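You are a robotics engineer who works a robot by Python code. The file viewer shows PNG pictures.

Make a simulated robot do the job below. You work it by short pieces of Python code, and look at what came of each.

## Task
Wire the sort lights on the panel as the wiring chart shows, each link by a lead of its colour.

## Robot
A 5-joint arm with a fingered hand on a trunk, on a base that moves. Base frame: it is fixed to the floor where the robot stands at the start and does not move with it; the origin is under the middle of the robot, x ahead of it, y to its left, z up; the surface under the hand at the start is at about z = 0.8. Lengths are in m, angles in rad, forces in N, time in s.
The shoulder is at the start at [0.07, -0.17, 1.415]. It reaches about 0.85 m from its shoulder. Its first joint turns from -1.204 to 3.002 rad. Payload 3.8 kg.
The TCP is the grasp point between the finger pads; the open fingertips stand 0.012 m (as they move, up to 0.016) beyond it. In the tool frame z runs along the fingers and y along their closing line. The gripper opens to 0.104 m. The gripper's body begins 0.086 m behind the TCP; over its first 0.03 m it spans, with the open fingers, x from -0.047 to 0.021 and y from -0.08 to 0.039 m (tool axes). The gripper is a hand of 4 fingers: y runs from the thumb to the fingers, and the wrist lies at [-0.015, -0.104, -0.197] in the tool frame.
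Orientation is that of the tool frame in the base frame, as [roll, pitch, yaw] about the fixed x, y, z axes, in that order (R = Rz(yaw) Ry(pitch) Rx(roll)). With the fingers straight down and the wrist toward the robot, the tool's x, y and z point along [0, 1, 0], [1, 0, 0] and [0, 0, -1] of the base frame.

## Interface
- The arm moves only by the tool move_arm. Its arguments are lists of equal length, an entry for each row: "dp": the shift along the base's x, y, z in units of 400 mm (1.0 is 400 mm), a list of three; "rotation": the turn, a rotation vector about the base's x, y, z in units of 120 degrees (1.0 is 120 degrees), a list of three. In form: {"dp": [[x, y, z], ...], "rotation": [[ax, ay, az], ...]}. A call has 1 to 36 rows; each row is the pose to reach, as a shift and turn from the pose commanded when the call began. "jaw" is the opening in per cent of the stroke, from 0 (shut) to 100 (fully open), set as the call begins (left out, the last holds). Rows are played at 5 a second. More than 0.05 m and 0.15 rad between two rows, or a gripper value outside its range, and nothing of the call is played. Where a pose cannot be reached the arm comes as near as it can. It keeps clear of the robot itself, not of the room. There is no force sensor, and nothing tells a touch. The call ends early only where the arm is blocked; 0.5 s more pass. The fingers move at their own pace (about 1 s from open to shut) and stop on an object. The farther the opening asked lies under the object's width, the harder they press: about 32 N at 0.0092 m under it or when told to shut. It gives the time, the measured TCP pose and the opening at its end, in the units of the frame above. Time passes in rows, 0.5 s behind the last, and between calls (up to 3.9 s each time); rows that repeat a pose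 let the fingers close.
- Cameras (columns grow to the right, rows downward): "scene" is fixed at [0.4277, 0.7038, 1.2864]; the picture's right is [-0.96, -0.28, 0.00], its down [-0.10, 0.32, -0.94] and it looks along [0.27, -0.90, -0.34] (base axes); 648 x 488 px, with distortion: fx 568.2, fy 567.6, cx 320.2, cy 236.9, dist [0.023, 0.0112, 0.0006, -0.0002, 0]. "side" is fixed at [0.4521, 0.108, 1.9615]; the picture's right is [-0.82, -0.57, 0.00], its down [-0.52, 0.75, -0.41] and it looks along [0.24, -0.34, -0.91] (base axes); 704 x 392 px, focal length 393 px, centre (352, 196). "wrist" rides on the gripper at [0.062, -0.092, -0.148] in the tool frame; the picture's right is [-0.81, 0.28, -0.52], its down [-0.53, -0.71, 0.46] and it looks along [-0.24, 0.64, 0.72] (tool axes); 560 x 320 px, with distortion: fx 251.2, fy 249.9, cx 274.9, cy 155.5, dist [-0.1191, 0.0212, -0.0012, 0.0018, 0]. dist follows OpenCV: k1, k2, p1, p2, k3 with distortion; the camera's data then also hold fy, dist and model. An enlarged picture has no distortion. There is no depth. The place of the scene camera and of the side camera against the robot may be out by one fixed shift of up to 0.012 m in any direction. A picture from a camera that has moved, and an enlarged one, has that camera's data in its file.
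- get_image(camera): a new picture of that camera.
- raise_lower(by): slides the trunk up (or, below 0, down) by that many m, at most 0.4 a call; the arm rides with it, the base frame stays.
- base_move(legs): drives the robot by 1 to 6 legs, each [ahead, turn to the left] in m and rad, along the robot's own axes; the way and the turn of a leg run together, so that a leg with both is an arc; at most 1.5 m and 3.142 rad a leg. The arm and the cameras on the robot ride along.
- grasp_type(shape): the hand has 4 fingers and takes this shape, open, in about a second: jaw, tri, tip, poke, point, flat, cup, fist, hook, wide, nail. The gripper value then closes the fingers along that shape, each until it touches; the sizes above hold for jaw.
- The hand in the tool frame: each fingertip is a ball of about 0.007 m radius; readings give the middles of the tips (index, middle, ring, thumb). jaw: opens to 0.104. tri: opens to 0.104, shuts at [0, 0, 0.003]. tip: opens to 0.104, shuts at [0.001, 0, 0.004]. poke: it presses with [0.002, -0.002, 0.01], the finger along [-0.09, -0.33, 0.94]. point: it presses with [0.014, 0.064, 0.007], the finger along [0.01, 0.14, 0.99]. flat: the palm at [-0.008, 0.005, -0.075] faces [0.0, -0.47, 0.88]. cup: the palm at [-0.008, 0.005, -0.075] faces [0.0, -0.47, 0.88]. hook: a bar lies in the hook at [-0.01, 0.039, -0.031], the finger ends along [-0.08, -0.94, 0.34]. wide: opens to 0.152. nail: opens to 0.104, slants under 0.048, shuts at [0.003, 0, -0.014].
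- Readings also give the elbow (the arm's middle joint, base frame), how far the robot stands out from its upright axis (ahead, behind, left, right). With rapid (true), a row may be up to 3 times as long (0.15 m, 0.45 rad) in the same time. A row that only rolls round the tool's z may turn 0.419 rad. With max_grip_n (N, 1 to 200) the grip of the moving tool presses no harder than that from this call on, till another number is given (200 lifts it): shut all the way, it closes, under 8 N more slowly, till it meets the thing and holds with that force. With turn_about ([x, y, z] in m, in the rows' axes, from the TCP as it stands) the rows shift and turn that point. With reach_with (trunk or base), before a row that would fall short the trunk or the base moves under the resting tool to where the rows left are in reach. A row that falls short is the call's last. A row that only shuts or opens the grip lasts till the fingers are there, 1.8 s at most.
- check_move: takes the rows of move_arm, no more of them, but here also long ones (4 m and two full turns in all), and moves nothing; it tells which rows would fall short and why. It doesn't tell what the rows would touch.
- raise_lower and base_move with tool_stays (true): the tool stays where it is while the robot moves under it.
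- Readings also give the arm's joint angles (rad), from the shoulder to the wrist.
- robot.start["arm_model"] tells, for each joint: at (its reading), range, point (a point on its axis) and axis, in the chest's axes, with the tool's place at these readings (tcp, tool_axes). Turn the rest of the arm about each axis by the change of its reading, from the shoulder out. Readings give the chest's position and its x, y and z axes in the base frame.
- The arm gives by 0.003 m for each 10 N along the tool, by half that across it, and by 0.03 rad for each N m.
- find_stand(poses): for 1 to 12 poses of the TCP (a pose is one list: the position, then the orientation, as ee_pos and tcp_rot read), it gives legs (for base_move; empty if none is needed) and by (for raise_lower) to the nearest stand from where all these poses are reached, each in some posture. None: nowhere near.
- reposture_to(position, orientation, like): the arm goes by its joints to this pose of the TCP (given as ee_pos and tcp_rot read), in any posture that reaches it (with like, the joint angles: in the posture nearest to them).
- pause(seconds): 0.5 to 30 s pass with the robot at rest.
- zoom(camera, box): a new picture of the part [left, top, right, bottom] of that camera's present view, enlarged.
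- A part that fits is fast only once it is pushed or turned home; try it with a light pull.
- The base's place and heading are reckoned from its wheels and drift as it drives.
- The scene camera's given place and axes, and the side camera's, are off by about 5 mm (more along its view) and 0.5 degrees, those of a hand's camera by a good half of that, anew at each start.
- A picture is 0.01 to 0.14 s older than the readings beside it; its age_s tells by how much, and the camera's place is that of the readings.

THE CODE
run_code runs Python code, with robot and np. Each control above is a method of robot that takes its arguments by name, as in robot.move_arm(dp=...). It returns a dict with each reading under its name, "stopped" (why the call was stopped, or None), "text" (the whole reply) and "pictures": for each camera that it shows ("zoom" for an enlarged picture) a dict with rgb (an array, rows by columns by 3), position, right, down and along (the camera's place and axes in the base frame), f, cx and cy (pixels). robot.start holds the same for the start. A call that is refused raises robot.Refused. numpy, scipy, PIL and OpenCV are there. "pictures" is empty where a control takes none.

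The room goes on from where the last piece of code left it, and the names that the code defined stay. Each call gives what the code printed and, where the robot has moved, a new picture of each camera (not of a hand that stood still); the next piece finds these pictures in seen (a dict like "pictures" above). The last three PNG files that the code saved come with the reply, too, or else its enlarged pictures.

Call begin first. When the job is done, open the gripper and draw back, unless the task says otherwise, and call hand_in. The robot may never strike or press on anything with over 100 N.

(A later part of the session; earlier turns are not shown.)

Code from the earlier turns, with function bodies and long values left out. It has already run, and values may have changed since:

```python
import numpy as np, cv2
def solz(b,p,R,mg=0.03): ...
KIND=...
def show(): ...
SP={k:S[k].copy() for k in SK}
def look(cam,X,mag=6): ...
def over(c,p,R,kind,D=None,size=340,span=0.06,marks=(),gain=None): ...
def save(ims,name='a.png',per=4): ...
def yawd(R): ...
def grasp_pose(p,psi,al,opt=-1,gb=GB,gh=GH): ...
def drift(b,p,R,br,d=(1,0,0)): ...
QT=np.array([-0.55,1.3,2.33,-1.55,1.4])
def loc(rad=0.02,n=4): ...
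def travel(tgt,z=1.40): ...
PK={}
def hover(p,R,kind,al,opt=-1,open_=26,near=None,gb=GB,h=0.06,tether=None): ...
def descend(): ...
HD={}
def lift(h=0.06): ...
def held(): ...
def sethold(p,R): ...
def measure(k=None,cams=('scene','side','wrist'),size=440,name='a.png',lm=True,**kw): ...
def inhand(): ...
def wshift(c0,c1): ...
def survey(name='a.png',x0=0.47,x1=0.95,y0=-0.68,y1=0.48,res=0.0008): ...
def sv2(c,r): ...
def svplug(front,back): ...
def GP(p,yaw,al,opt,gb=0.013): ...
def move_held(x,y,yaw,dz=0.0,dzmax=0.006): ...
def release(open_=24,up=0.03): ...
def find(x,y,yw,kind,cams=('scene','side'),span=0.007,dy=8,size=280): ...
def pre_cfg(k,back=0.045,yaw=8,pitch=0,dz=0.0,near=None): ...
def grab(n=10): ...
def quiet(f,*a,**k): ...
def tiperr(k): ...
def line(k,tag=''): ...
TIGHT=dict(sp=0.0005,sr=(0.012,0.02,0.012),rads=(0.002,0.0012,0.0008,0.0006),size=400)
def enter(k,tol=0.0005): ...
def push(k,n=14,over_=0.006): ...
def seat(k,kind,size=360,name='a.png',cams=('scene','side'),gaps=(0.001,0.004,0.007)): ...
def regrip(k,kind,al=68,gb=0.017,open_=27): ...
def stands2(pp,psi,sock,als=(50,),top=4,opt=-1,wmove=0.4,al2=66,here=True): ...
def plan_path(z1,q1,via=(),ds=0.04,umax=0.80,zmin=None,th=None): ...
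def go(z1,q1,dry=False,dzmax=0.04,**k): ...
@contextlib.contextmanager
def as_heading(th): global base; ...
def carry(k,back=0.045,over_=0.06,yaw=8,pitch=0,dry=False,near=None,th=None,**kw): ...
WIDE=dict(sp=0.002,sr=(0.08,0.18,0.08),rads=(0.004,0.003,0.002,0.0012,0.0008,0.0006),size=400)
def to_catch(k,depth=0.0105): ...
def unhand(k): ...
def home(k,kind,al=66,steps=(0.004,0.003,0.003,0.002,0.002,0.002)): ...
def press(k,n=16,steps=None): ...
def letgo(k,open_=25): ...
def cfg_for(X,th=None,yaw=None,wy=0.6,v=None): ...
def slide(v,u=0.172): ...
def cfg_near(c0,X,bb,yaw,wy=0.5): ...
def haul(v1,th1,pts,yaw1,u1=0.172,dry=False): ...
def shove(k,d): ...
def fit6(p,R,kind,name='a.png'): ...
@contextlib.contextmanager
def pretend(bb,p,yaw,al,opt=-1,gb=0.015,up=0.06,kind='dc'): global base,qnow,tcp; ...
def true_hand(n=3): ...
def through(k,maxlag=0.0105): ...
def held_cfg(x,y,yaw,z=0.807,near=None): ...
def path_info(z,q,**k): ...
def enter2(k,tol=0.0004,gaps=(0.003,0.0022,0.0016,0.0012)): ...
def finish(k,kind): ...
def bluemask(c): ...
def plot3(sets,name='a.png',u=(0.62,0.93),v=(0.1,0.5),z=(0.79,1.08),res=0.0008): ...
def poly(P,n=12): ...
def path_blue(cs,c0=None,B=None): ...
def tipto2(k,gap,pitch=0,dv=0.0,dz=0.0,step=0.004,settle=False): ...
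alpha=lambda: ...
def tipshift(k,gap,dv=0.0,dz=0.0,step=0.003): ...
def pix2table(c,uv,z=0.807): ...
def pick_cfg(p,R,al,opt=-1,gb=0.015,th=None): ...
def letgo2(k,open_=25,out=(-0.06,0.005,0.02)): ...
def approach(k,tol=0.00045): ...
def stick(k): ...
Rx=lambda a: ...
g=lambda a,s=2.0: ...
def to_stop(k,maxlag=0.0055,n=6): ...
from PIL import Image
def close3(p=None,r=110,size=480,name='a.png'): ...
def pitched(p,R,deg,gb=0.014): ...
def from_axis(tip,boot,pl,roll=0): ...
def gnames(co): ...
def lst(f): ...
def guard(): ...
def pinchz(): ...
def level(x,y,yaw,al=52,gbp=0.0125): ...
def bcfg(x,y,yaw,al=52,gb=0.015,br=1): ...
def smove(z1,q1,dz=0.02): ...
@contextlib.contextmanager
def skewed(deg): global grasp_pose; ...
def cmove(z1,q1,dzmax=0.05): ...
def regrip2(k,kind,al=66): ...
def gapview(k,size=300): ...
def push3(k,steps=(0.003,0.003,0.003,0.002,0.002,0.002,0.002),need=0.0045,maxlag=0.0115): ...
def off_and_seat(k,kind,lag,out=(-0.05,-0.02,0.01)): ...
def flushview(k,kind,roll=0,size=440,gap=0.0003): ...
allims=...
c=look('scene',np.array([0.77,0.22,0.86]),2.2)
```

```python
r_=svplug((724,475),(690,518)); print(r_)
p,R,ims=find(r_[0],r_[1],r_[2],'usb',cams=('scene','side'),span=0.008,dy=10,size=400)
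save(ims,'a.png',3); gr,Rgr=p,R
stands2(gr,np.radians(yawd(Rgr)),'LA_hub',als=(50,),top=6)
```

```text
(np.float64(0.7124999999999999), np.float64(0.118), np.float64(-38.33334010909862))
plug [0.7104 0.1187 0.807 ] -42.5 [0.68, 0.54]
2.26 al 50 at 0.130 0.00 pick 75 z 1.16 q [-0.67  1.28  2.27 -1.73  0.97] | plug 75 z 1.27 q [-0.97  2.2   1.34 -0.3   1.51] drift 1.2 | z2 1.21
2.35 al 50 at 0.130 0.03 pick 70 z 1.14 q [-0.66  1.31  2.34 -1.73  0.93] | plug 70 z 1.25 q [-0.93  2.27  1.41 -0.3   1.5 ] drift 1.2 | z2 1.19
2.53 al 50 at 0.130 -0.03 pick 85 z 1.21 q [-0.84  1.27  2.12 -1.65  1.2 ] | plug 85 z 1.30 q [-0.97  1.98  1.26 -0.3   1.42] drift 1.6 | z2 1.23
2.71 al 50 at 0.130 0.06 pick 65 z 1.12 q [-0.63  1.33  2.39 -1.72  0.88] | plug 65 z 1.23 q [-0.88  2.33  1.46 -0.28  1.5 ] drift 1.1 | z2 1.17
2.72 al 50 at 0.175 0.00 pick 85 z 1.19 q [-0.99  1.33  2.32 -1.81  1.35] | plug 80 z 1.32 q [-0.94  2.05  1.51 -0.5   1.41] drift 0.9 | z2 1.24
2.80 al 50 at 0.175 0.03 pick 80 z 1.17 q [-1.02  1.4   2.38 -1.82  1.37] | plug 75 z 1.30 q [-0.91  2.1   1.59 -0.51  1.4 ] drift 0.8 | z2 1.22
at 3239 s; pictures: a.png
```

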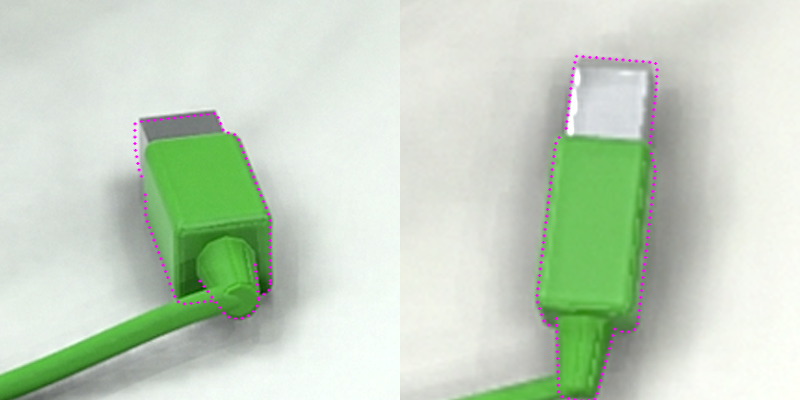

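```python
r6=fit6(gr,Rgr,'usb'); print(r6[0] if r6 is not None else None)
def plugcfg(k,b_,al=49,gb=0.017,br=None):
    gp_,gR_=grasp_pose(SP[k]-np.array([0.006,0,0]),0,np.radians(al),-1,gb,0.0)
    return [(round(s_[0],3),s_[1].round(2),'d%.1f'%drift(np.r_[b_,s_[0]],gp_,gR_,s_[2])) for s_ in solz(b_,gp_,gR_,0.04) if s_[0]>0.95 and (br is None or s_[2]==br)]
for u_,v_ in [(0.13,0.0),(0.15,0.0),(0.15,0.02),(0.175,0.0),(0.175,-0.03)]:
    print('stand',u_,v_)
    for th in (72,76,80,85,90):
        b_=np.array([u_,v_,np.radians(th)])
        gp_,gR_=GP(gr,yawd(Rgr),52,-1,0.018)[:2]
        print('  ',th,'pick',[(round(s_[0],3),s_[1].round(2)) for s_ in solz(b_,gp_,gR_,0.04) if s_[0]>0.95],'plug',plugcfg('LA_hub',b_,br=1),'66',plugcfg('LA_hub',b_,66,br=1))
```

```text
fit6 [0.7102 0.119  0.8076] yaw -42.1 nose-up 0.9 roll 1.2 ['103/130(pin 21)', '108/166(pin 18)']
[0.7102 0.119  0.8076]
stand 0.13 0.0
   72 pick [(1.112, array([-0.49,  1.22,  2.35, -1.85,  0.75]))] plug [(1.253, array([-0.99,  2.3 ,  1.35, -0.33,  1.55]), 'd1.1')] 66 [(1.216, array([-0.96,  2.31,  1.5 , -0.69,  1.37]), 'd0.9')]
   76 pick [(1.148, array([-0.69,  1.3 ,  2.29, -1.78,  0.98]))] plug [(1.27, array([-0.96,  2.17,  1.36, -0.35,  1.47]), 'd1.2')] 66 [(1.215, array([-0.87,  2.15,  1.53, -0.7 ,  1.22]), 'd0.8')]
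   80 pick [(1.177, array([-0.84,  1.34,  2.23, -1.73,  1.17]))] plug [(1.287, array([-0.93,  2.03,  1.37, -0.37,  1.37]), 'd1.3')] 66 [(1.221, array([-0.75,  1.96,  1.55, -0.71,  1.04]), 'd0.7')]
   85 pick [(1.206, array([-0.99,  1.35,  2.16, -1.67,  1.35]))] plug [(1.312, array([-0.86,  1.84,  1.35, -0.38,  1.22]), 'd1.8')] 66 []
   90 pick [(1.227, array([-1.11,  1.34,  2.09, -1.63,  1.49]))] plug [] 66 []
stand 0.15 0.0
   72 pick [(1.092, array([-0.44,  1.2 ,  2.44, -1.95,  0.7 ]))] plug [(1.268, array([-1.  ,  2.31,  1.43, -0.41,  1.57]), 'd1.0')] 66 [(1.234, array([-0.99,  2.34,  1.56, -0.77,  1.41]), 'd0.9')]
   76 pick [(1.132, array([-0.66,  1.28,  2.38, -1.87,  0.96]))] plug [(1.282, array([-0.97,  2.18,  1.44, -0.43,  1.48]), 'd1.0')] 66 [(1.227, array([-0.89,  2.17,  1.6 , -0.78,  1.25]), 'd0.8')]
   80 pick [(1.163, array([-0.83,  1.33,  2.31, -1.81,  1.15]))] plug [(1.298, array([-0.93,  2.03,  1.44, -0.45,  1.37]), 'd1.1')] 66 [(1.229, array([-0.75,  1.97,  1.62, -0.78,  1.04]), 'd0.6')]
   85 pick [(1.193, array([-0.99,  1.35,  2.24, -1.76,  1.34]))] plug [(1.321, array([-0.85,  1.83,  1.43, -0.46,  1.21]), 'd1.4')] 66 []
   90 pick [(1.216, array([-1.11,  1.34,  2.18, -1.71,  1.48]))] plug [] 66 []
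stand 0.15 0.02
   72 pick [(1.114, array([-0.61,  1.29,  2.43, -1.89,  0.88]))] plug [(1.268, array([-0.95,  2.24,  1.49, -0.43,  1.48]), 'd1.0')] 66 [(1.214, array([-0.87,  2.24,  1.64, -0.77,  1.27]), 'd0.8')]
   76 pick [] plug [(1.285, array([-0.91,  2.1 ,  1.49, -0.46,  1.38]), 'd1.0')] 66 [(1.217, array([-0.77,  2.05,  1.67, -0.78,  1.09]), 'd0.6')]
   80 pick [(1.174, array([-0.96,  1.4 ,  2.31, -1.78,  1.3 ]))] plug [(1.304, array([-0.86,  1.94,  1.49, -0.47,  1.26]), 'd1.1')] 66 [(1.229, array([-0.61,  1.8 ,  1.68, -0.79,  0.83]), 'd0.5')]
   85 pick [] plug [(1.334, array([-0.77,  1.72,  1.46, -0.47,  1.07]), 'd2.2')] 66 []
   90 pick [] plug [] 66 []
stand 0.175 0.0
   72 pick [] plug [(1.286, array([-1.02,  2.34,  1.51, -0.51,  1.6 ]), 'd0.9')] 66 [(1.263, array([-1.07,  2.39,  1.61, -0.88,  1.48]), 'd0.9')]
   76 pick [] plug [(1.296, array([-0.98,  2.2 ,  1.53, -0.53,  1.5 ]), 'd0.9')] 66 [(1.244, array([-0.93,  2.2 ,  1.67, -0.87,  1.3 ]), 'd0.8')]
   80 pick [(1.141, array([-0.79,  1.31,  2.42, -1.94,  1.11]))] plug [(1.309, array([-0.94,  2.04,  1.53, -0.55,  1.38]), 'd0.9')] 66 [(1.237, array([-0.77,  1.99,  1.71, -0.87,  1.07]), 'd0.6')]
   85 pick [(1.174, array([-0.97,  1.34,  2.35, -1.87,  1.32]))] plug [(1.33, array([-0.85,  1.83,  1.52, -0.55,  1.21]), 'd1.0')] 66 []
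   90 pick [] plug [] 66 []
stand 0.175 -0.03
   72 pick [] plug [] 66 []
   76 pick [] plug [(1.303, array([-1.09,  2.32,  1.42, -0.49,  1.64]), 'd1.0')] 66 []
   80 pick [] plug [(1.31, array([-1.04,  2.18,  1.44, -0.51,  1.55]), 'd0.9')] 66 [(1.269, array([-1.03,  2.2 ,  1.58, -0.87,  1.38]), 'd0.8')]
   85 pick [(1.16, array([-0.79,  1.26,  2.34, -1.91,  1.13]))] plug [(1.323, array([-0.97,  1.99,  1.45, -0.53,  1.41]), 'd1.0')] 66 [(1.252, array([-0.78,  1.91,  1.63, -0.86,  1.05]), 'd0.5')]
   90 pick [(1.192, array([-0.94,  1.26,  2.26, -1.85,  1.3 ]))] plug [(1.342, array([-0.87,  1.78,  1.44, -0.53,  1.22]), 'd1.2')] 66 []
at 3239 s; pictures: a.png
```

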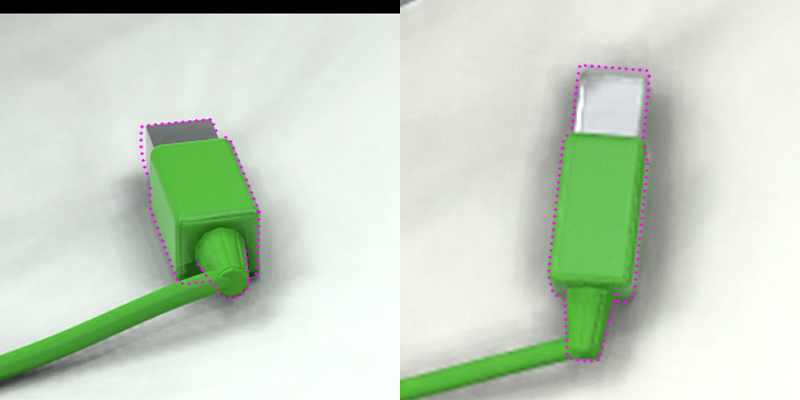

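```python
travel((0.14,0.0,77),1.42)
z,q=pick_cfg(gr,Rgr,52,-1,0.018); print(z,q)
go(z+0.06,q,via=[(0.66,0.17,1.0)],dry=True)
```

```text
legs [[-0.15, 0.0], [0.0, 0.388], [0.34, 0.0], [0.0, -0.122]]
loc (14, 14, 0.06) shift [-3.8  1.8  0.2] [-0.2  -0.11  0.16]
loc (9, 9, 0.05) shift [ 0.1 -0.1  0.2] [-0.19 -0.09  0.02]
tcp [0.6777 0.2373 1.0993] base [ 0.1417 -0.0064  1.4204] hd 76.4 q [-0.545  1.293  2.328 -1.552  1.389] w 0.0244
1.137544283748869 [-0.6491  1.2743  2.3341 -1.8396  0.9449]
clear 0.062
[[0.67 0.67 0.66 0.66 0.67 0.68 0.69 0.7 ]
 [0.22 0.2  0.18 0.17 0.16 0.15 0.14 0.13]
 [1.07 1.05 1.02 0.99 0.96 0.93 0.9  0.87]]
lean [29, 32, 35, 38, 41, 45, 48, 52]
at 3246 s; pictures: scene, wrist, side, 6162_zoom.png, 6163_zoom.png, 6164_zoom.png
```

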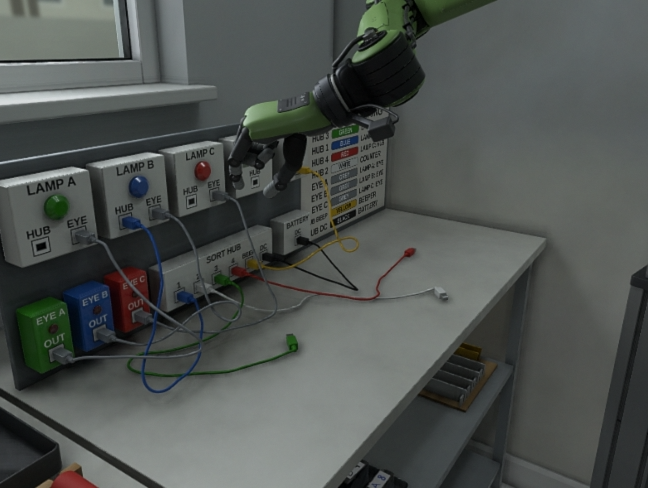

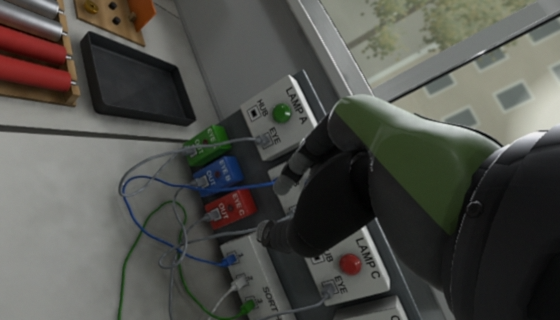

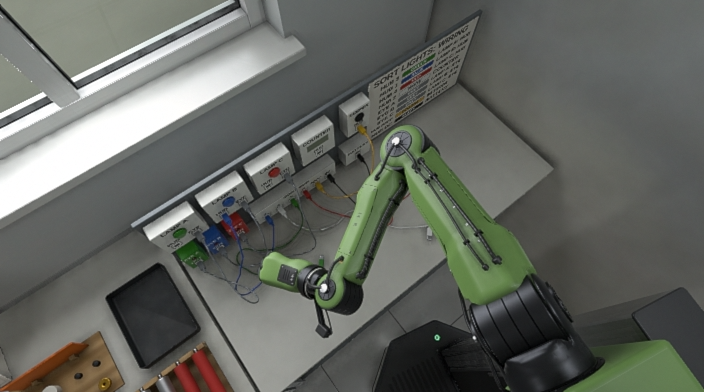

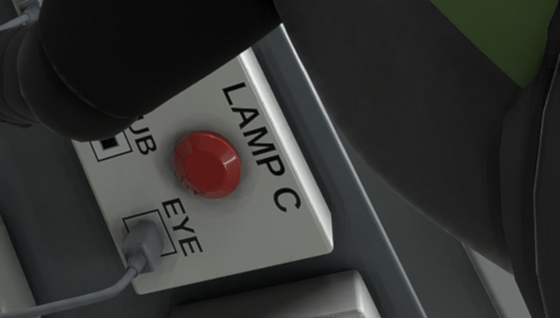

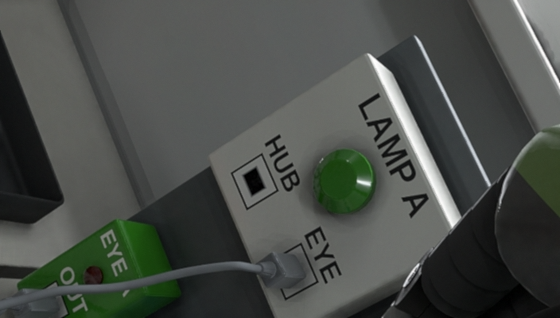

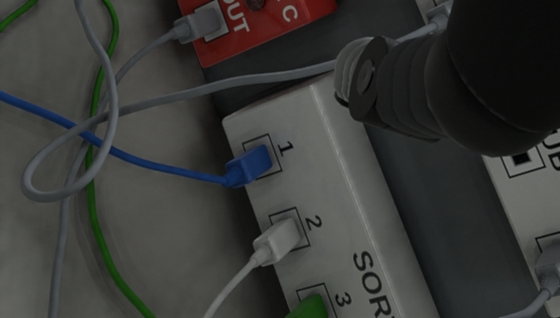

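```python
save(hover(gr,Rgr,'usb',52,gb=0.018,open_=24,via=[(0.66,0.17,1.0)]),'a.png',3); show()
```

```text
pick cfg 1.138 [-0.6491  1.2743  2.3341 -1.8396  0.9449] [0.021 0.171 0.111 0.088]
landmarks (11, 11, 0.03) [-0.1 -0.4  0.1]
off [-2.1664  0.8792 -0.0519] [0.79] (array([-0.7,  0.4, -0.7]), array([ 0.26, -0.12, -0.02]))
tcp [0.6947 0.1328 0.833 ] base [ 0.1399 -0.0064  1.1586] hd 76.4 q [-0.653  1.278  2.334 -1.838  0.955] w 0.0244
at 3261 s; pictures: scene, wrist, side, a.png
```

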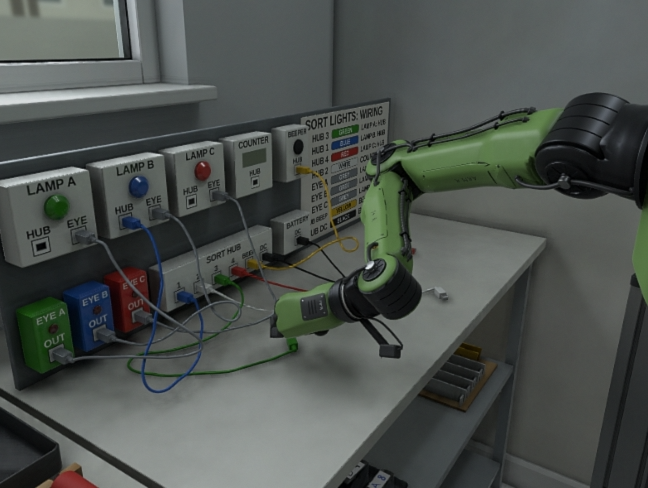

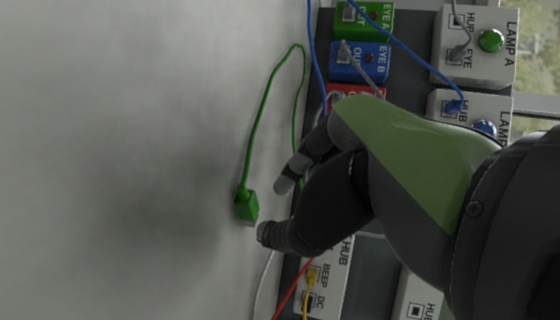

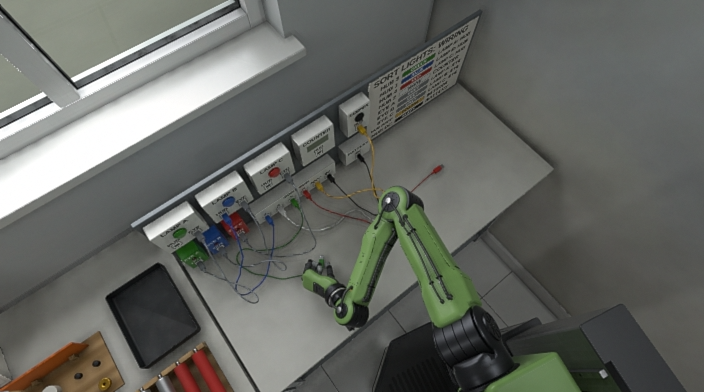

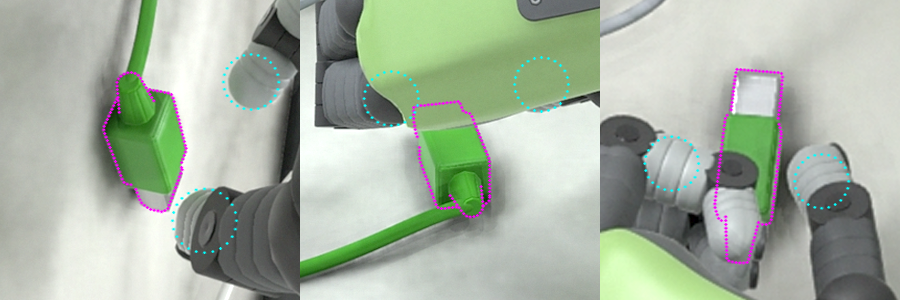

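```python
PK['off']=np.array([-0.0003,-0.0003,0.0001])
PK['gp']=PK['gp']-np.array([0,0,0.0005])
descend(); grab(12); lift(0.05); show()
measure(None,**WIDE); print(inhand())
print(pre_cfg('LA_hub',0.045,6,3,near=np.array([-0.9,2.1,1.5,-0.5,1.4])))
VIA=[(0.64,0.17,0.93),(0.63,0.32,1.0),(0.73,0.41,1.04)]
carry('LA_hub',back=0.045,over_=0.01,yaw=6,pitch=3,dry=True,via=VIA,near=np.array([-0.9,2.1,1.5,-0.5,1.4]))
```

```text
down (array([ 0.8, -1.4,  0.5]), array([-0.23, -0.29, -0.17]))
w 8.9 index [ 0.7 12.4  4.2] thumb [  0.6 -13.5   3.6]
tcp [0.6969 0.1321 0.8604] base [ 0.1408 -0.0071  1.1857] hd 76.4 q [-0.656  1.283  2.332 -1.84   0.951] w 0.008
landmarks (11, 11, 0.04) off [-0.8 -0.4  0.2] [-0.12  0.05 -0.01]
moved in hand [ 0.3 -0.   0.7] [-0.5  0.5  0.3] ['42/47(pin 0)', '63/91(pin 47)', '80/87(pin 0)'] wrist off [-0.1 -0.  -0.1]
P [-8.5  0.6 17.5]  yaw 0.4 nose-up -0.4 roll -0.7
(1.2404415626094398, array([-0.767 ,  2.0679,  1.6394, -0.5688,  1.1912]))
pre 1.24 [-0.767   2.0679  1.6394 -0.5688  1.1912]
clear 0.042
[[0.67 0.65 0.64 0.64 0.63 0.63 0.64 0.67 0.7  0.73 0.76 0.8  0.84]
 [0.15 0.16 0.19 0.23 0.26 0.3  0.33 0.36 0.38 0.41 0.41 0.41 0.4 ]
 [0.89 0.92 0.94 0.96 0.97 0.99 1.   1.02 1.03 1.04 1.04 1.03 1.03]]
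lean [49, 44, 40, 40, 41, 42, 43, 46, 49, 52, 53, 54, 55]
at 3266 s; pictures: scene, wrist, side, a.png
```

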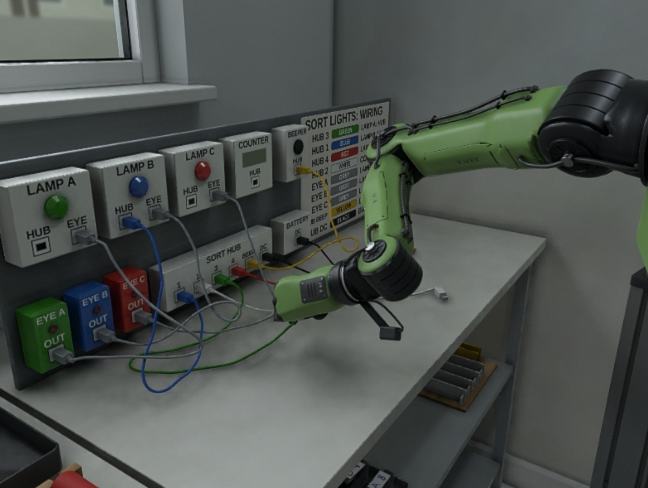

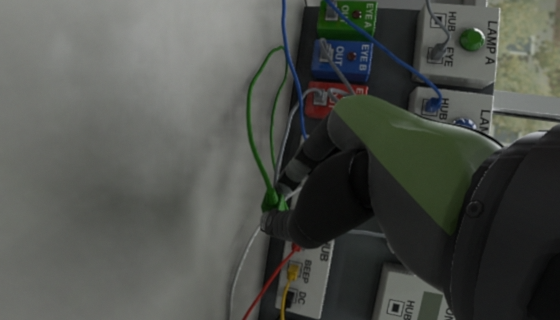

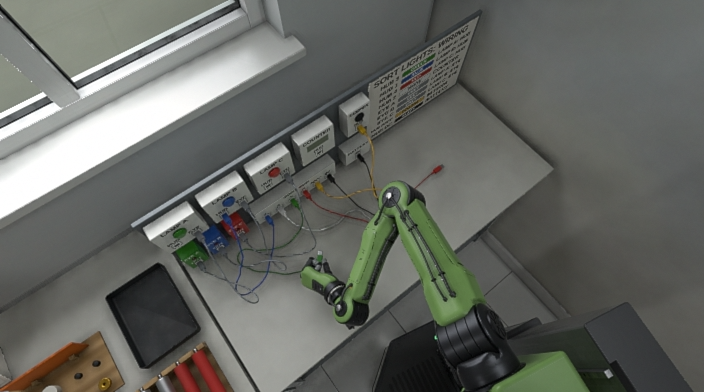

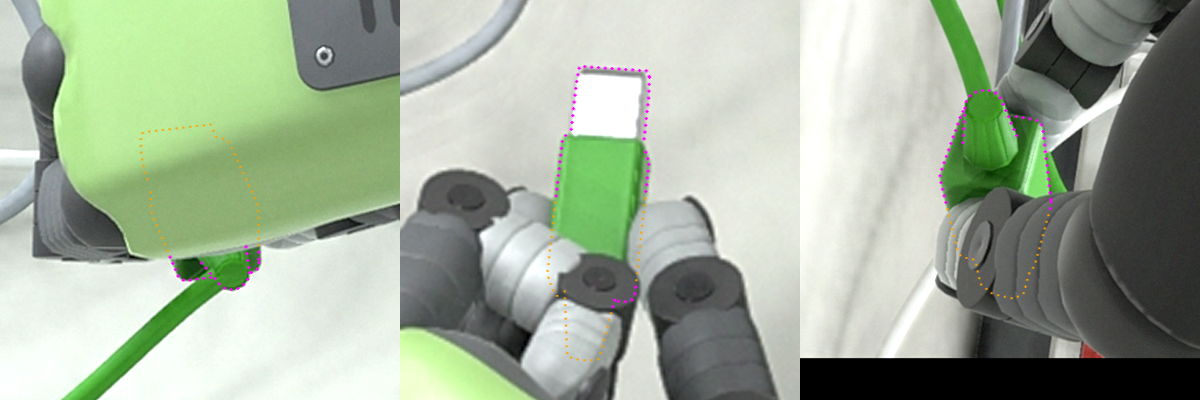

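```python
QA=np.array([-0.9,2.1,1.5,-0.5,1.4])
z,q=pre_cfg('LA_hub',0.16,0,0,near=QA); print(z,q)
go(z+0.0,q,via=[(0.64,0.17,0.93),(0.63,0.32,0.98)],dry=True)
assert go(z+0.0,q,via=[(0.64,0.17,0.93),(0.63,0.32,0.98)])
show()
c=look('scene',np.array([0.77,0.3,0.9]),1.6); Image.fromarray(g(c['rgb'])).resize((972,732),Image.LANCZOS).save('a.png')
c=look('side',np.array([0.77,0.28,0.88]),3); Image.fromarray(g(c['rgb'])).resize((1056,588),Image.LANCZOS).save('b.png')
```

```text
1.2706339671708091 [-0.8731  2.2427  1.9899 -0.9943  1.4643]
clear 0.051
[[0.67 0.65 0.64 0.64 0.63 0.63 0.64 0.67 0.7  0.73]
 [0.15 0.16 0.19 0.23 0.26 0.3  0.33 0.36 0.38 0.4 ]
 [0.89 0.92 0.94 0.95 0.96 0.97 0.99 1.   1.01 1.02]]
lean [49, 44, 39, 40, 42, 43, 45, 48, 51, 53]
tcp [0.7295 0.4034 1.0151] base [ 0.1416 -0.0063  1.2675] hd 76.4 q [-0.873  2.241  1.986 -0.981  1.466] w 0.0072
at 3284 s; pictures: scene, wrist, side, a.png, b.png
```

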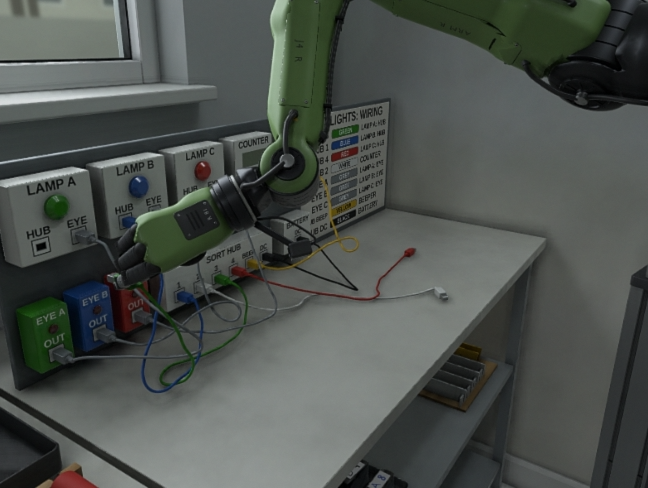

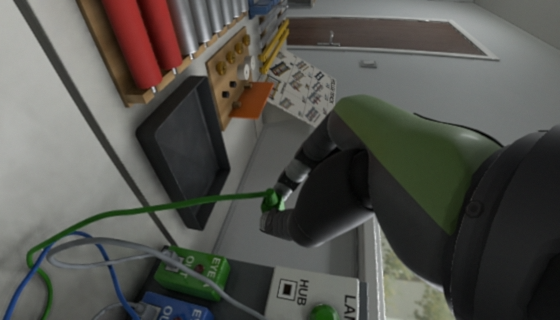

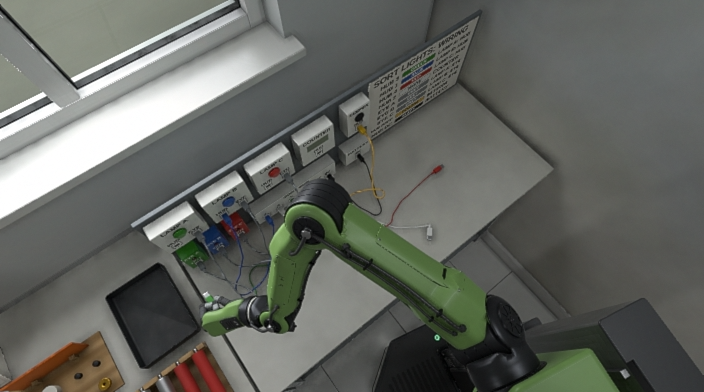

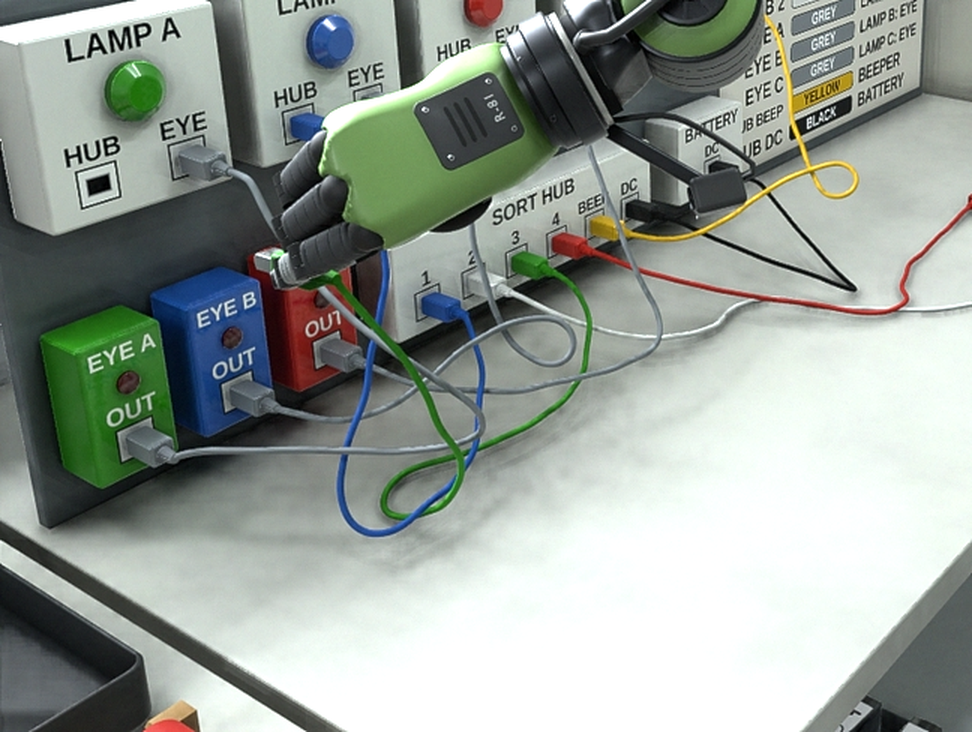

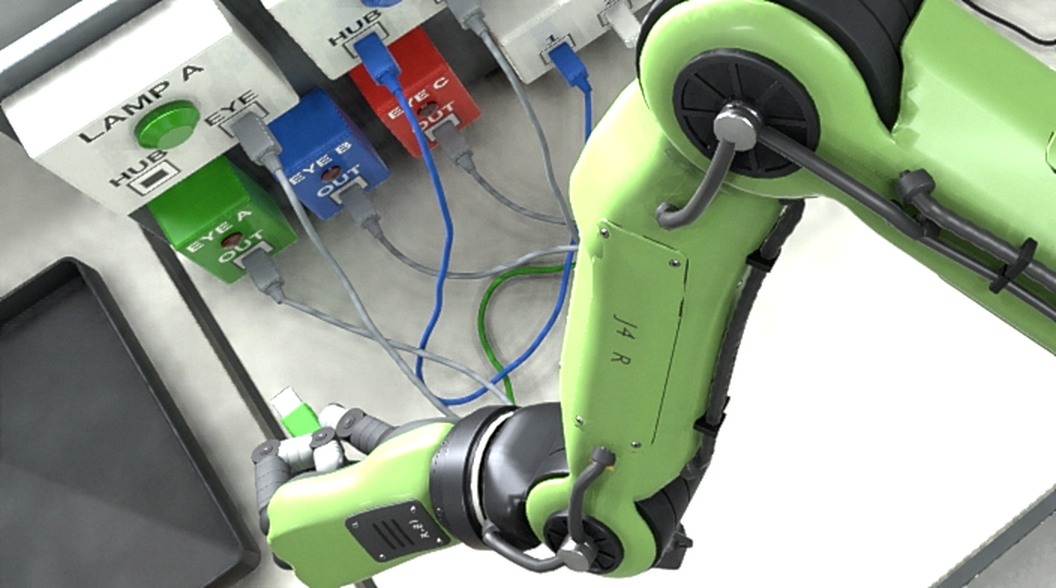

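```python
measure(None,**WIDE); print(inhand())
z,q=pre_cfg('LA_hub',0.045,3,1,near=QA); print(z,q)
assert go(z,q)
loc(0.008); HD['off']=np.zeros(3)
show(); measure('LA_hub',**WIDE); print(alpha(),inhand())
```

```text
landmarks (6, 6, 0.04) off [-0.9  1.6 -0.5] [-0.23 -0.26 -0.17]
moved in hand [ 0.3 -0.2  0. ] [-0.2 -0.5  0.4] ['65/87(pin 18)', '54/88(pin 34)', '71/81(pin 0)'] wrist off [ 0.1 -0.1  0.1]
P [-8.7  0.4 17.7]  yaw 0.9 nose-up 0.1 roll -0.9
1.267720265380624 [-0.8702  2.13    1.6065 -0.5863  1.3486]
loc (4, 4, 0.02) shift [ 0.5  1.3 -0.2] [-0.07  0.05  0.14]
tcp [0.8432 0.4031 1.0219] base [ 0.1427 -0.0069  1.2677] hd 76.6 q [-0.866  2.128  1.606 -0.583  1.346] w 0.0084
landmarks (9, 9, 0.04) off [-0.1  0.1 -0.3] [-0.1  -0.01 -0.04]
moved in hand [-0.3 -0.4 -0.2] [ 3.4  0.9 -1.5] ['61/75(pin 8)', '41/61(pin 30)', '71/84(pin 0)'] wrist off [-0.2  0.1  0.1]
tip-socket (u,v,z) mm [-31.8  -0.    0.8] face [-45.   -0.4   0.8] yaw 1.7 nose-up 0.0 roll 3.6
52.73974428888223 P [-8.3  0.  17.6]  yaw -0.7 nose-up -0.7 roll 2.5
at 3289 s; pictures: scene, wrist, side, a.png
```

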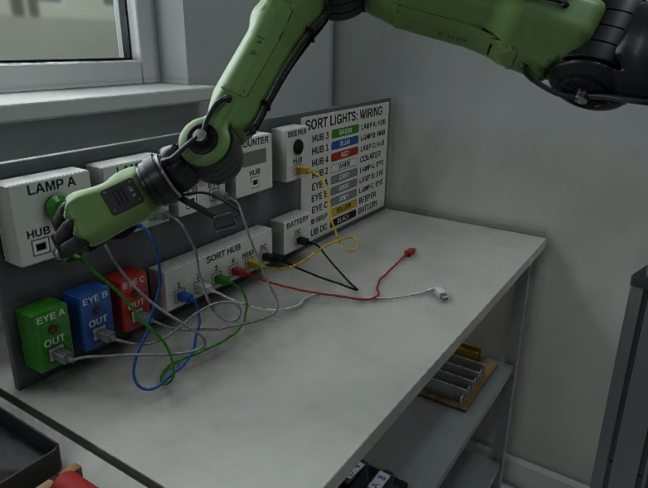

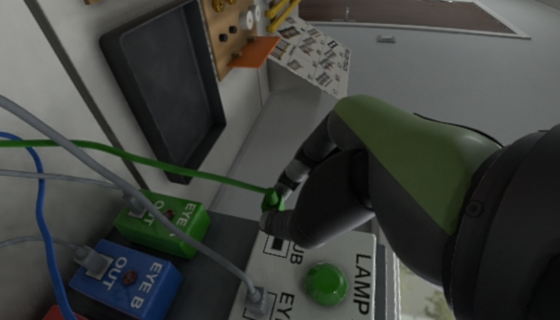

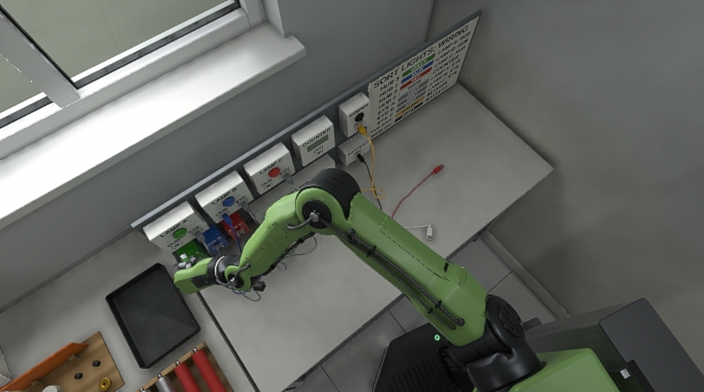

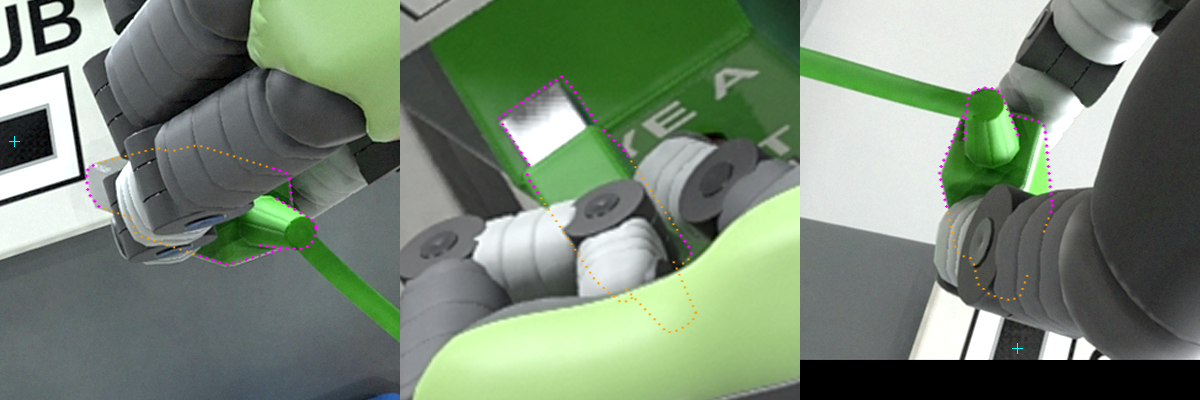

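```python
p,R=held(); sethold(p,R@Rx(np.radians(-3.3)))
measure('LA_hub',**TIGHT); measure('LA_hub',**TIGHT); print(inhand())
measure('LA_hub',size=600,cams=('scene','wrist'),**TIGHT); print(inhand())
```

```text
landmarks (9, 9, 0.04) off [-0.1  0.1 -0.3] [-0.1  -0.01 -0.04]
moved in hand [ 0.1 -0.1  0.2] [ 0.6 -0.3 -0.4] ['61/73(pin 9)', '36/65(pin 21)', '76/80(pin 0)'] wrist off [-0.2  0.2  0.1]
tip-socket (u,v,z) mm [-31.7  -0.2   1. ] face [-44.9  -0.5   0.9] yaw 1.3 nose-up 0.4 roll 0.9
landmarks (9, 9, 0.04) off [-0.1  0.1 -0.3] [-0.1  -0.01 -0.04]
moved in hand [-0.   0.1 -0.1] [0.3 0.2 0.2] ['59/71(pin 9)', '42/67(pin 28)', '77/81(pin 0)'] wrist off [-0.2  0.1  0. ]
tip-socket (u,v,z) mm [-31.7  -0.1   0.9] face [-44.9  -0.5   0.8] yaw 1.5 nose-up 0.2 roll 1.2
P [-8.4 -0.  17.6]  yaw -0.9 nose-up -0.5 roll 0.1
Traceback (most recent call last):
  File "code353", line 3, in <module>
    measure('LA_hub',size=600,cams=('scene','wrist'),**TIGHT); print(inhand())
    ~~~~~~~^^^^^^^^^^^^^^^^^^^^^^^^^^^^^^^^^^^^^^^^^^^^^^^^^^
TypeError: measure() got multiple values for keyword argument 'size'
at 3289 s; pictures: a.png
```

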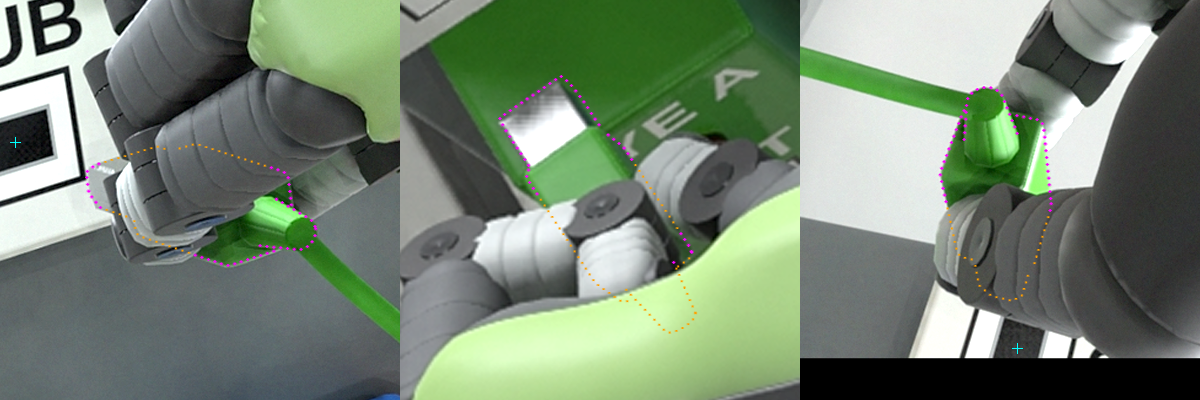

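```python
okA=approach('LA_hub',0.0004); print(okA); show(); print(alpha(),inhand())
```

```text
aligned tip [-13.2   0.1   0.7] face -26.4 yaw 1.1 nose-up 0.8 roll 0.2 | [-0.2  0.1  0.3] [-0.4 -0.6  0.3] ['63/70(pin 6)', '44/67(pin 41)', '75/83(pin 0)']  LM
8 tip [-6.5 -0.6  1. ] face -19.7 yaw 1.4 nose-up 2.3 roll 0.4 | [0.5 0.7 0.6] [-0.1 -1.8  1. ] ['55/63(pin 1)', '50/64(pin 37)', '54/79(pin 0)']  LM
near tip [-5.8  0.8 -0.6] face -19.0 yaw 0.9 nose-up 0.3 roll 0.3 | [-0.2 -0.2 -0.8] [-0.   2.  -0.5] ['56/62(pin 0)', '46/64(pin 43)', '75/84(pin 0)']  LM
near tip [-3.8  0.4  0.3] face -17.0 yaw 1.0 nose-up 0.5 roll 0.1 | [0.  0.1 0. ] [-0.1 -0.1  0.2] ['55/64(pin 0)', '40/66(pin 34)', '74/85(pin 0)']  LM
True
tcp [0.8709 0.4036 1.0201] base [ 0.1428 -0.0068  1.2677] hd 76.6 q [-0.92   2.152  1.485 -0.497  1.403] w 0.0084
52.14954160777313 P [-8.7  0.6 17.7]  yaw 0.1 nose-up 0.1 roll -0.6
at 3292 s; pictures: scene, wrist, side, a.png
```

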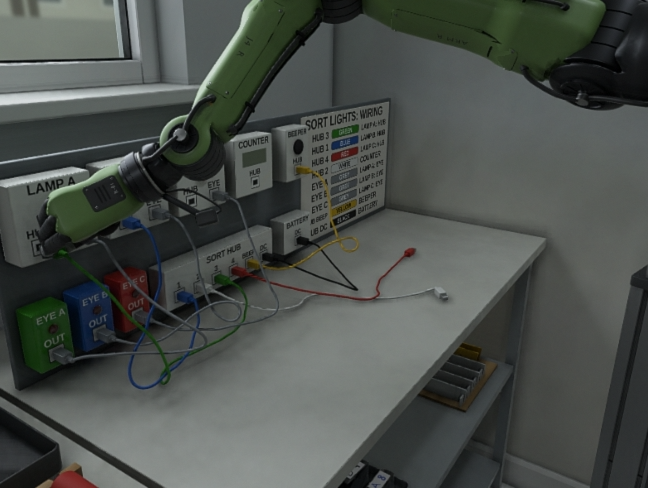

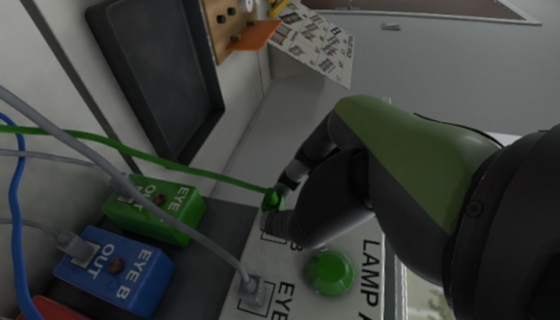

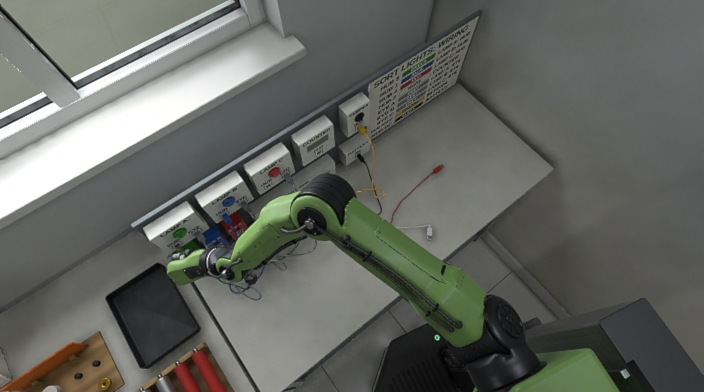

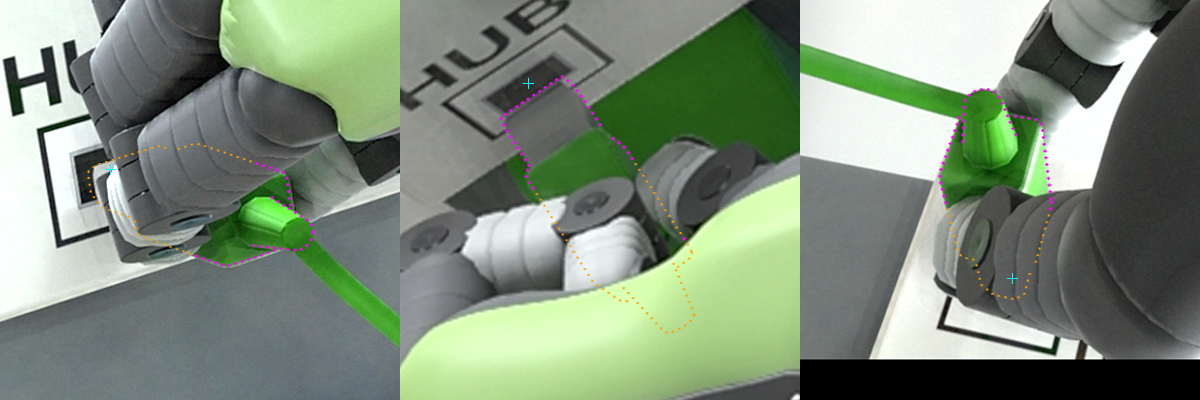

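```python
okS=stick('LA_hub'); print(okS)
if okS: to_stop('LA_hub',0.005)
show()
```

```text
entered tip [ 3.  -0.   0.1] face -10.2 yaw 0.3 nose-up 1.1 roll -0.9 | [-0.2 -0.3  0.3] [-0.7 -0.8 -0.4] ['51/63(pin 0)', '19/28(pin 8)', '80/84(pin 0)']  LM
w 8.3 index [ 0.7 12.4  4.2] thumb [  0.2 -13.1   3.3]
True
cmd 6.5 tip [4.1 0.1 0.1] face -9.1 yaw 0.6 nose-up 1.2 roll -1.2 | [-0.1  0.1  0.1] [-0.2 -0.2  0.3] ['54/64(pin 0)', '21/27(pin 11)', '78/85(pin 0)']  LM
    w 8.4 index [ 0.7 12.4  4.2] thumb [  0.2 -13.1   3.3]
cmd 8.5 tip [ 6.3 -0.1  0.1] face -6.9 yaw 0.4 nose-up -0.4 roll -1.4 | [-0.2 -0.2 -0.5] [-0.2  1.6 -0.1] ['54/65(pin 0)', '15/19(pin 4)', '74/81(pin 0)']  LM
    w 8.4 index [ 0.7 12.4  4.2] thumb [  0.2 -13.1   3.3]
cmd 10.5 tip [ 6.7 -0.   0.1] face -6.5 yaw 0.8 nose-up -0.4 roll -1.5 | [-0.2  0.1  0. ] [-0.  -0.2  0.3] ['57/67(pin 0)', '15/20(pin 5)', '74/82(pin 0)']  LM
    w 8.4 index [ 0.7 12.4  4.2] thumb [  0.2 -13.1   3.3]
cmd 12.5 tip [ 7.2 -0.1  0.1] face -6.0 yaw 0.6 nose-up 0.1 roll -1.5 | [-0.4 -0.1  0.1] [ 0.1 -0.5 -0.3] ['59/67(pin 0)', '13/16(pin 3)', '78/84(pin 0)']  LM
    w 8.3 index [ 1.7 10.8  4.1] thumb [  1.  -12.2   3. ]
tcp [0.8842 0.4042 1.0204] base [ 0.1409 -0.0071  1.2672] hd 76.6 q [-0.946  2.162  1.417 -0.435  1.426] w 0.0083
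at 3297 s; pictures: scene, wrist, side, a.png
```

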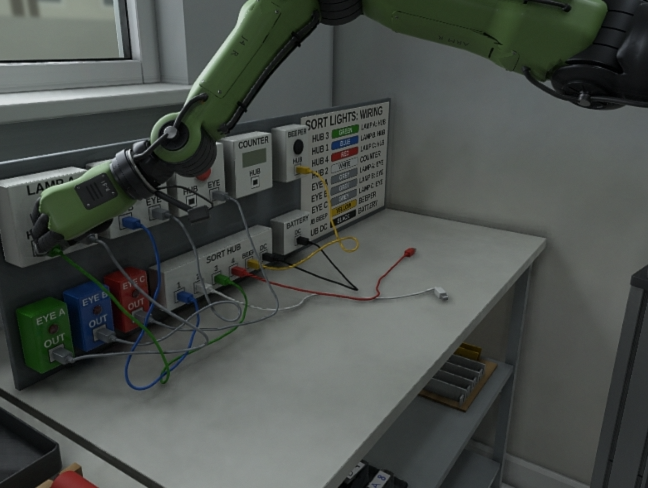

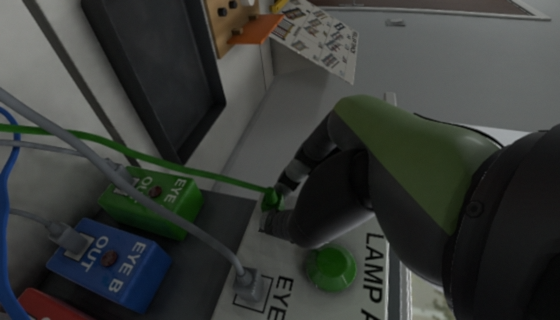

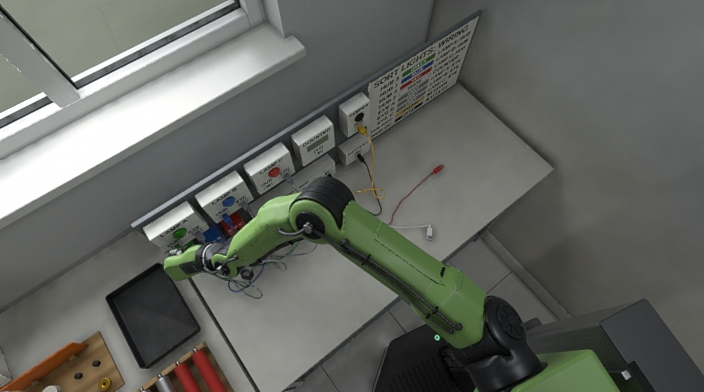

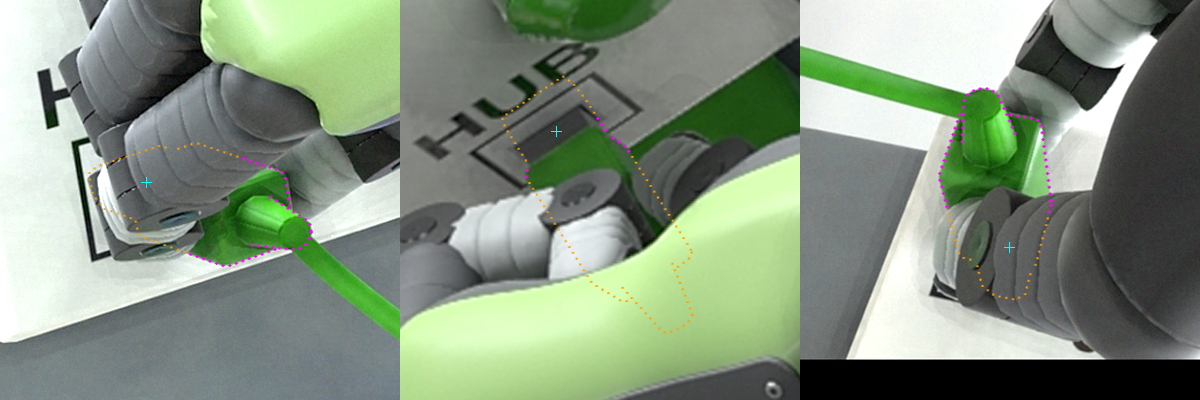

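```python
through('LA_hub',0.011); show()
```

```text
cmd 14.0 tip [7.4 0.4 0.1] face -5.7 yaw 3.4 nose-up 1.1 roll -2.2 | [-1.2  0.4 -1.1] [-0.6 -1.   2.9] ['65/74(pin 0)', '11/15(pin 7)', '81/86(pin 0)']  LM
    w 9.5 index [ 4.3 10.9  4.1] thumb [  1.9 -12.5   2.7]
cmd 15.5 tip [ 8.1 -0.1  0. ] face -5.1 yaw -0.5 nose-up -0.5 roll 0.8 | [ 0.3 -1.1  0.7] [ 3.2  1.5 -4. ] ['61/70(pin 0)', '6/6(pin 1)', '78/87(pin 0)']  LM
    w 9.3 index [ 1.  11.5  3.7] thumb [  2.4 -13.4   2.4]
cmd 17.0 tip [ 8.6 -0.2  0. ] face -4.6 yaw -0.5 nose-up -0.2 roll 1.6 | [-0.1  0.1 -0. ] [ 0.8 -0.1  0.1] ['59/71(pin 0)', '7/8(pin 1)', '77/85(pin 0)']  LM
    w 9.3 index [ 1.  11.5  3.7] thumb [  2.4 -13.4   2.4]
cmd 18.5 tip [10.8 -0.   0.2] face -2.4 yaw 1.3 nose-up 0.3 roll -1.8 | [-1.   0.9 -1.1] [-3.5 -0.5  2. ] ['65/74(pin 0)', '3/3(pin 0)', '82/89(pin 0)']  LM
    w 9.8 index [ 3.6 11.1  4.8] thumb [  2.6 -12.3   2.7]
cmd 20.0 tip [10.9  0.   0.3] face -2.3 yaw 1.2 nose-up 0.2 roll -2.6 | [-0.3 -0.2 -0.1] [-0.7  0.  -0.1] ['63/76(pin 0)', '3/3(pin 0)', '82/90(pin 0)']  LM
    w 9.8 index [ 3.6 11.1  4.8] thumb [  3.  -13.1   3.2]
cmd 21.5 tip [12.4 -0.   0.3] face -0.8 yaw 0.6 nose-up 0.7 roll -3.2 | [ 0.1 -0.2  0.2] [-0.6 -0.6 -0.5] ['64/74(pin 0)', '1/1(pin 0)', '82/91(pin 0)']  LM
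    w 9.9 index [ 3.6 11.1  4.8] thumb [  3.  -13.1   3.2]
tcp [0.8909 0.4044 1.0224] base [ 0.1396 -0.0074  1.2675] hd 76.6 q [-0.963  2.171  1.375 -0.401  1.443] w 0.0099
at 3302 s; pictures: scene, wrist, side, a.png
```

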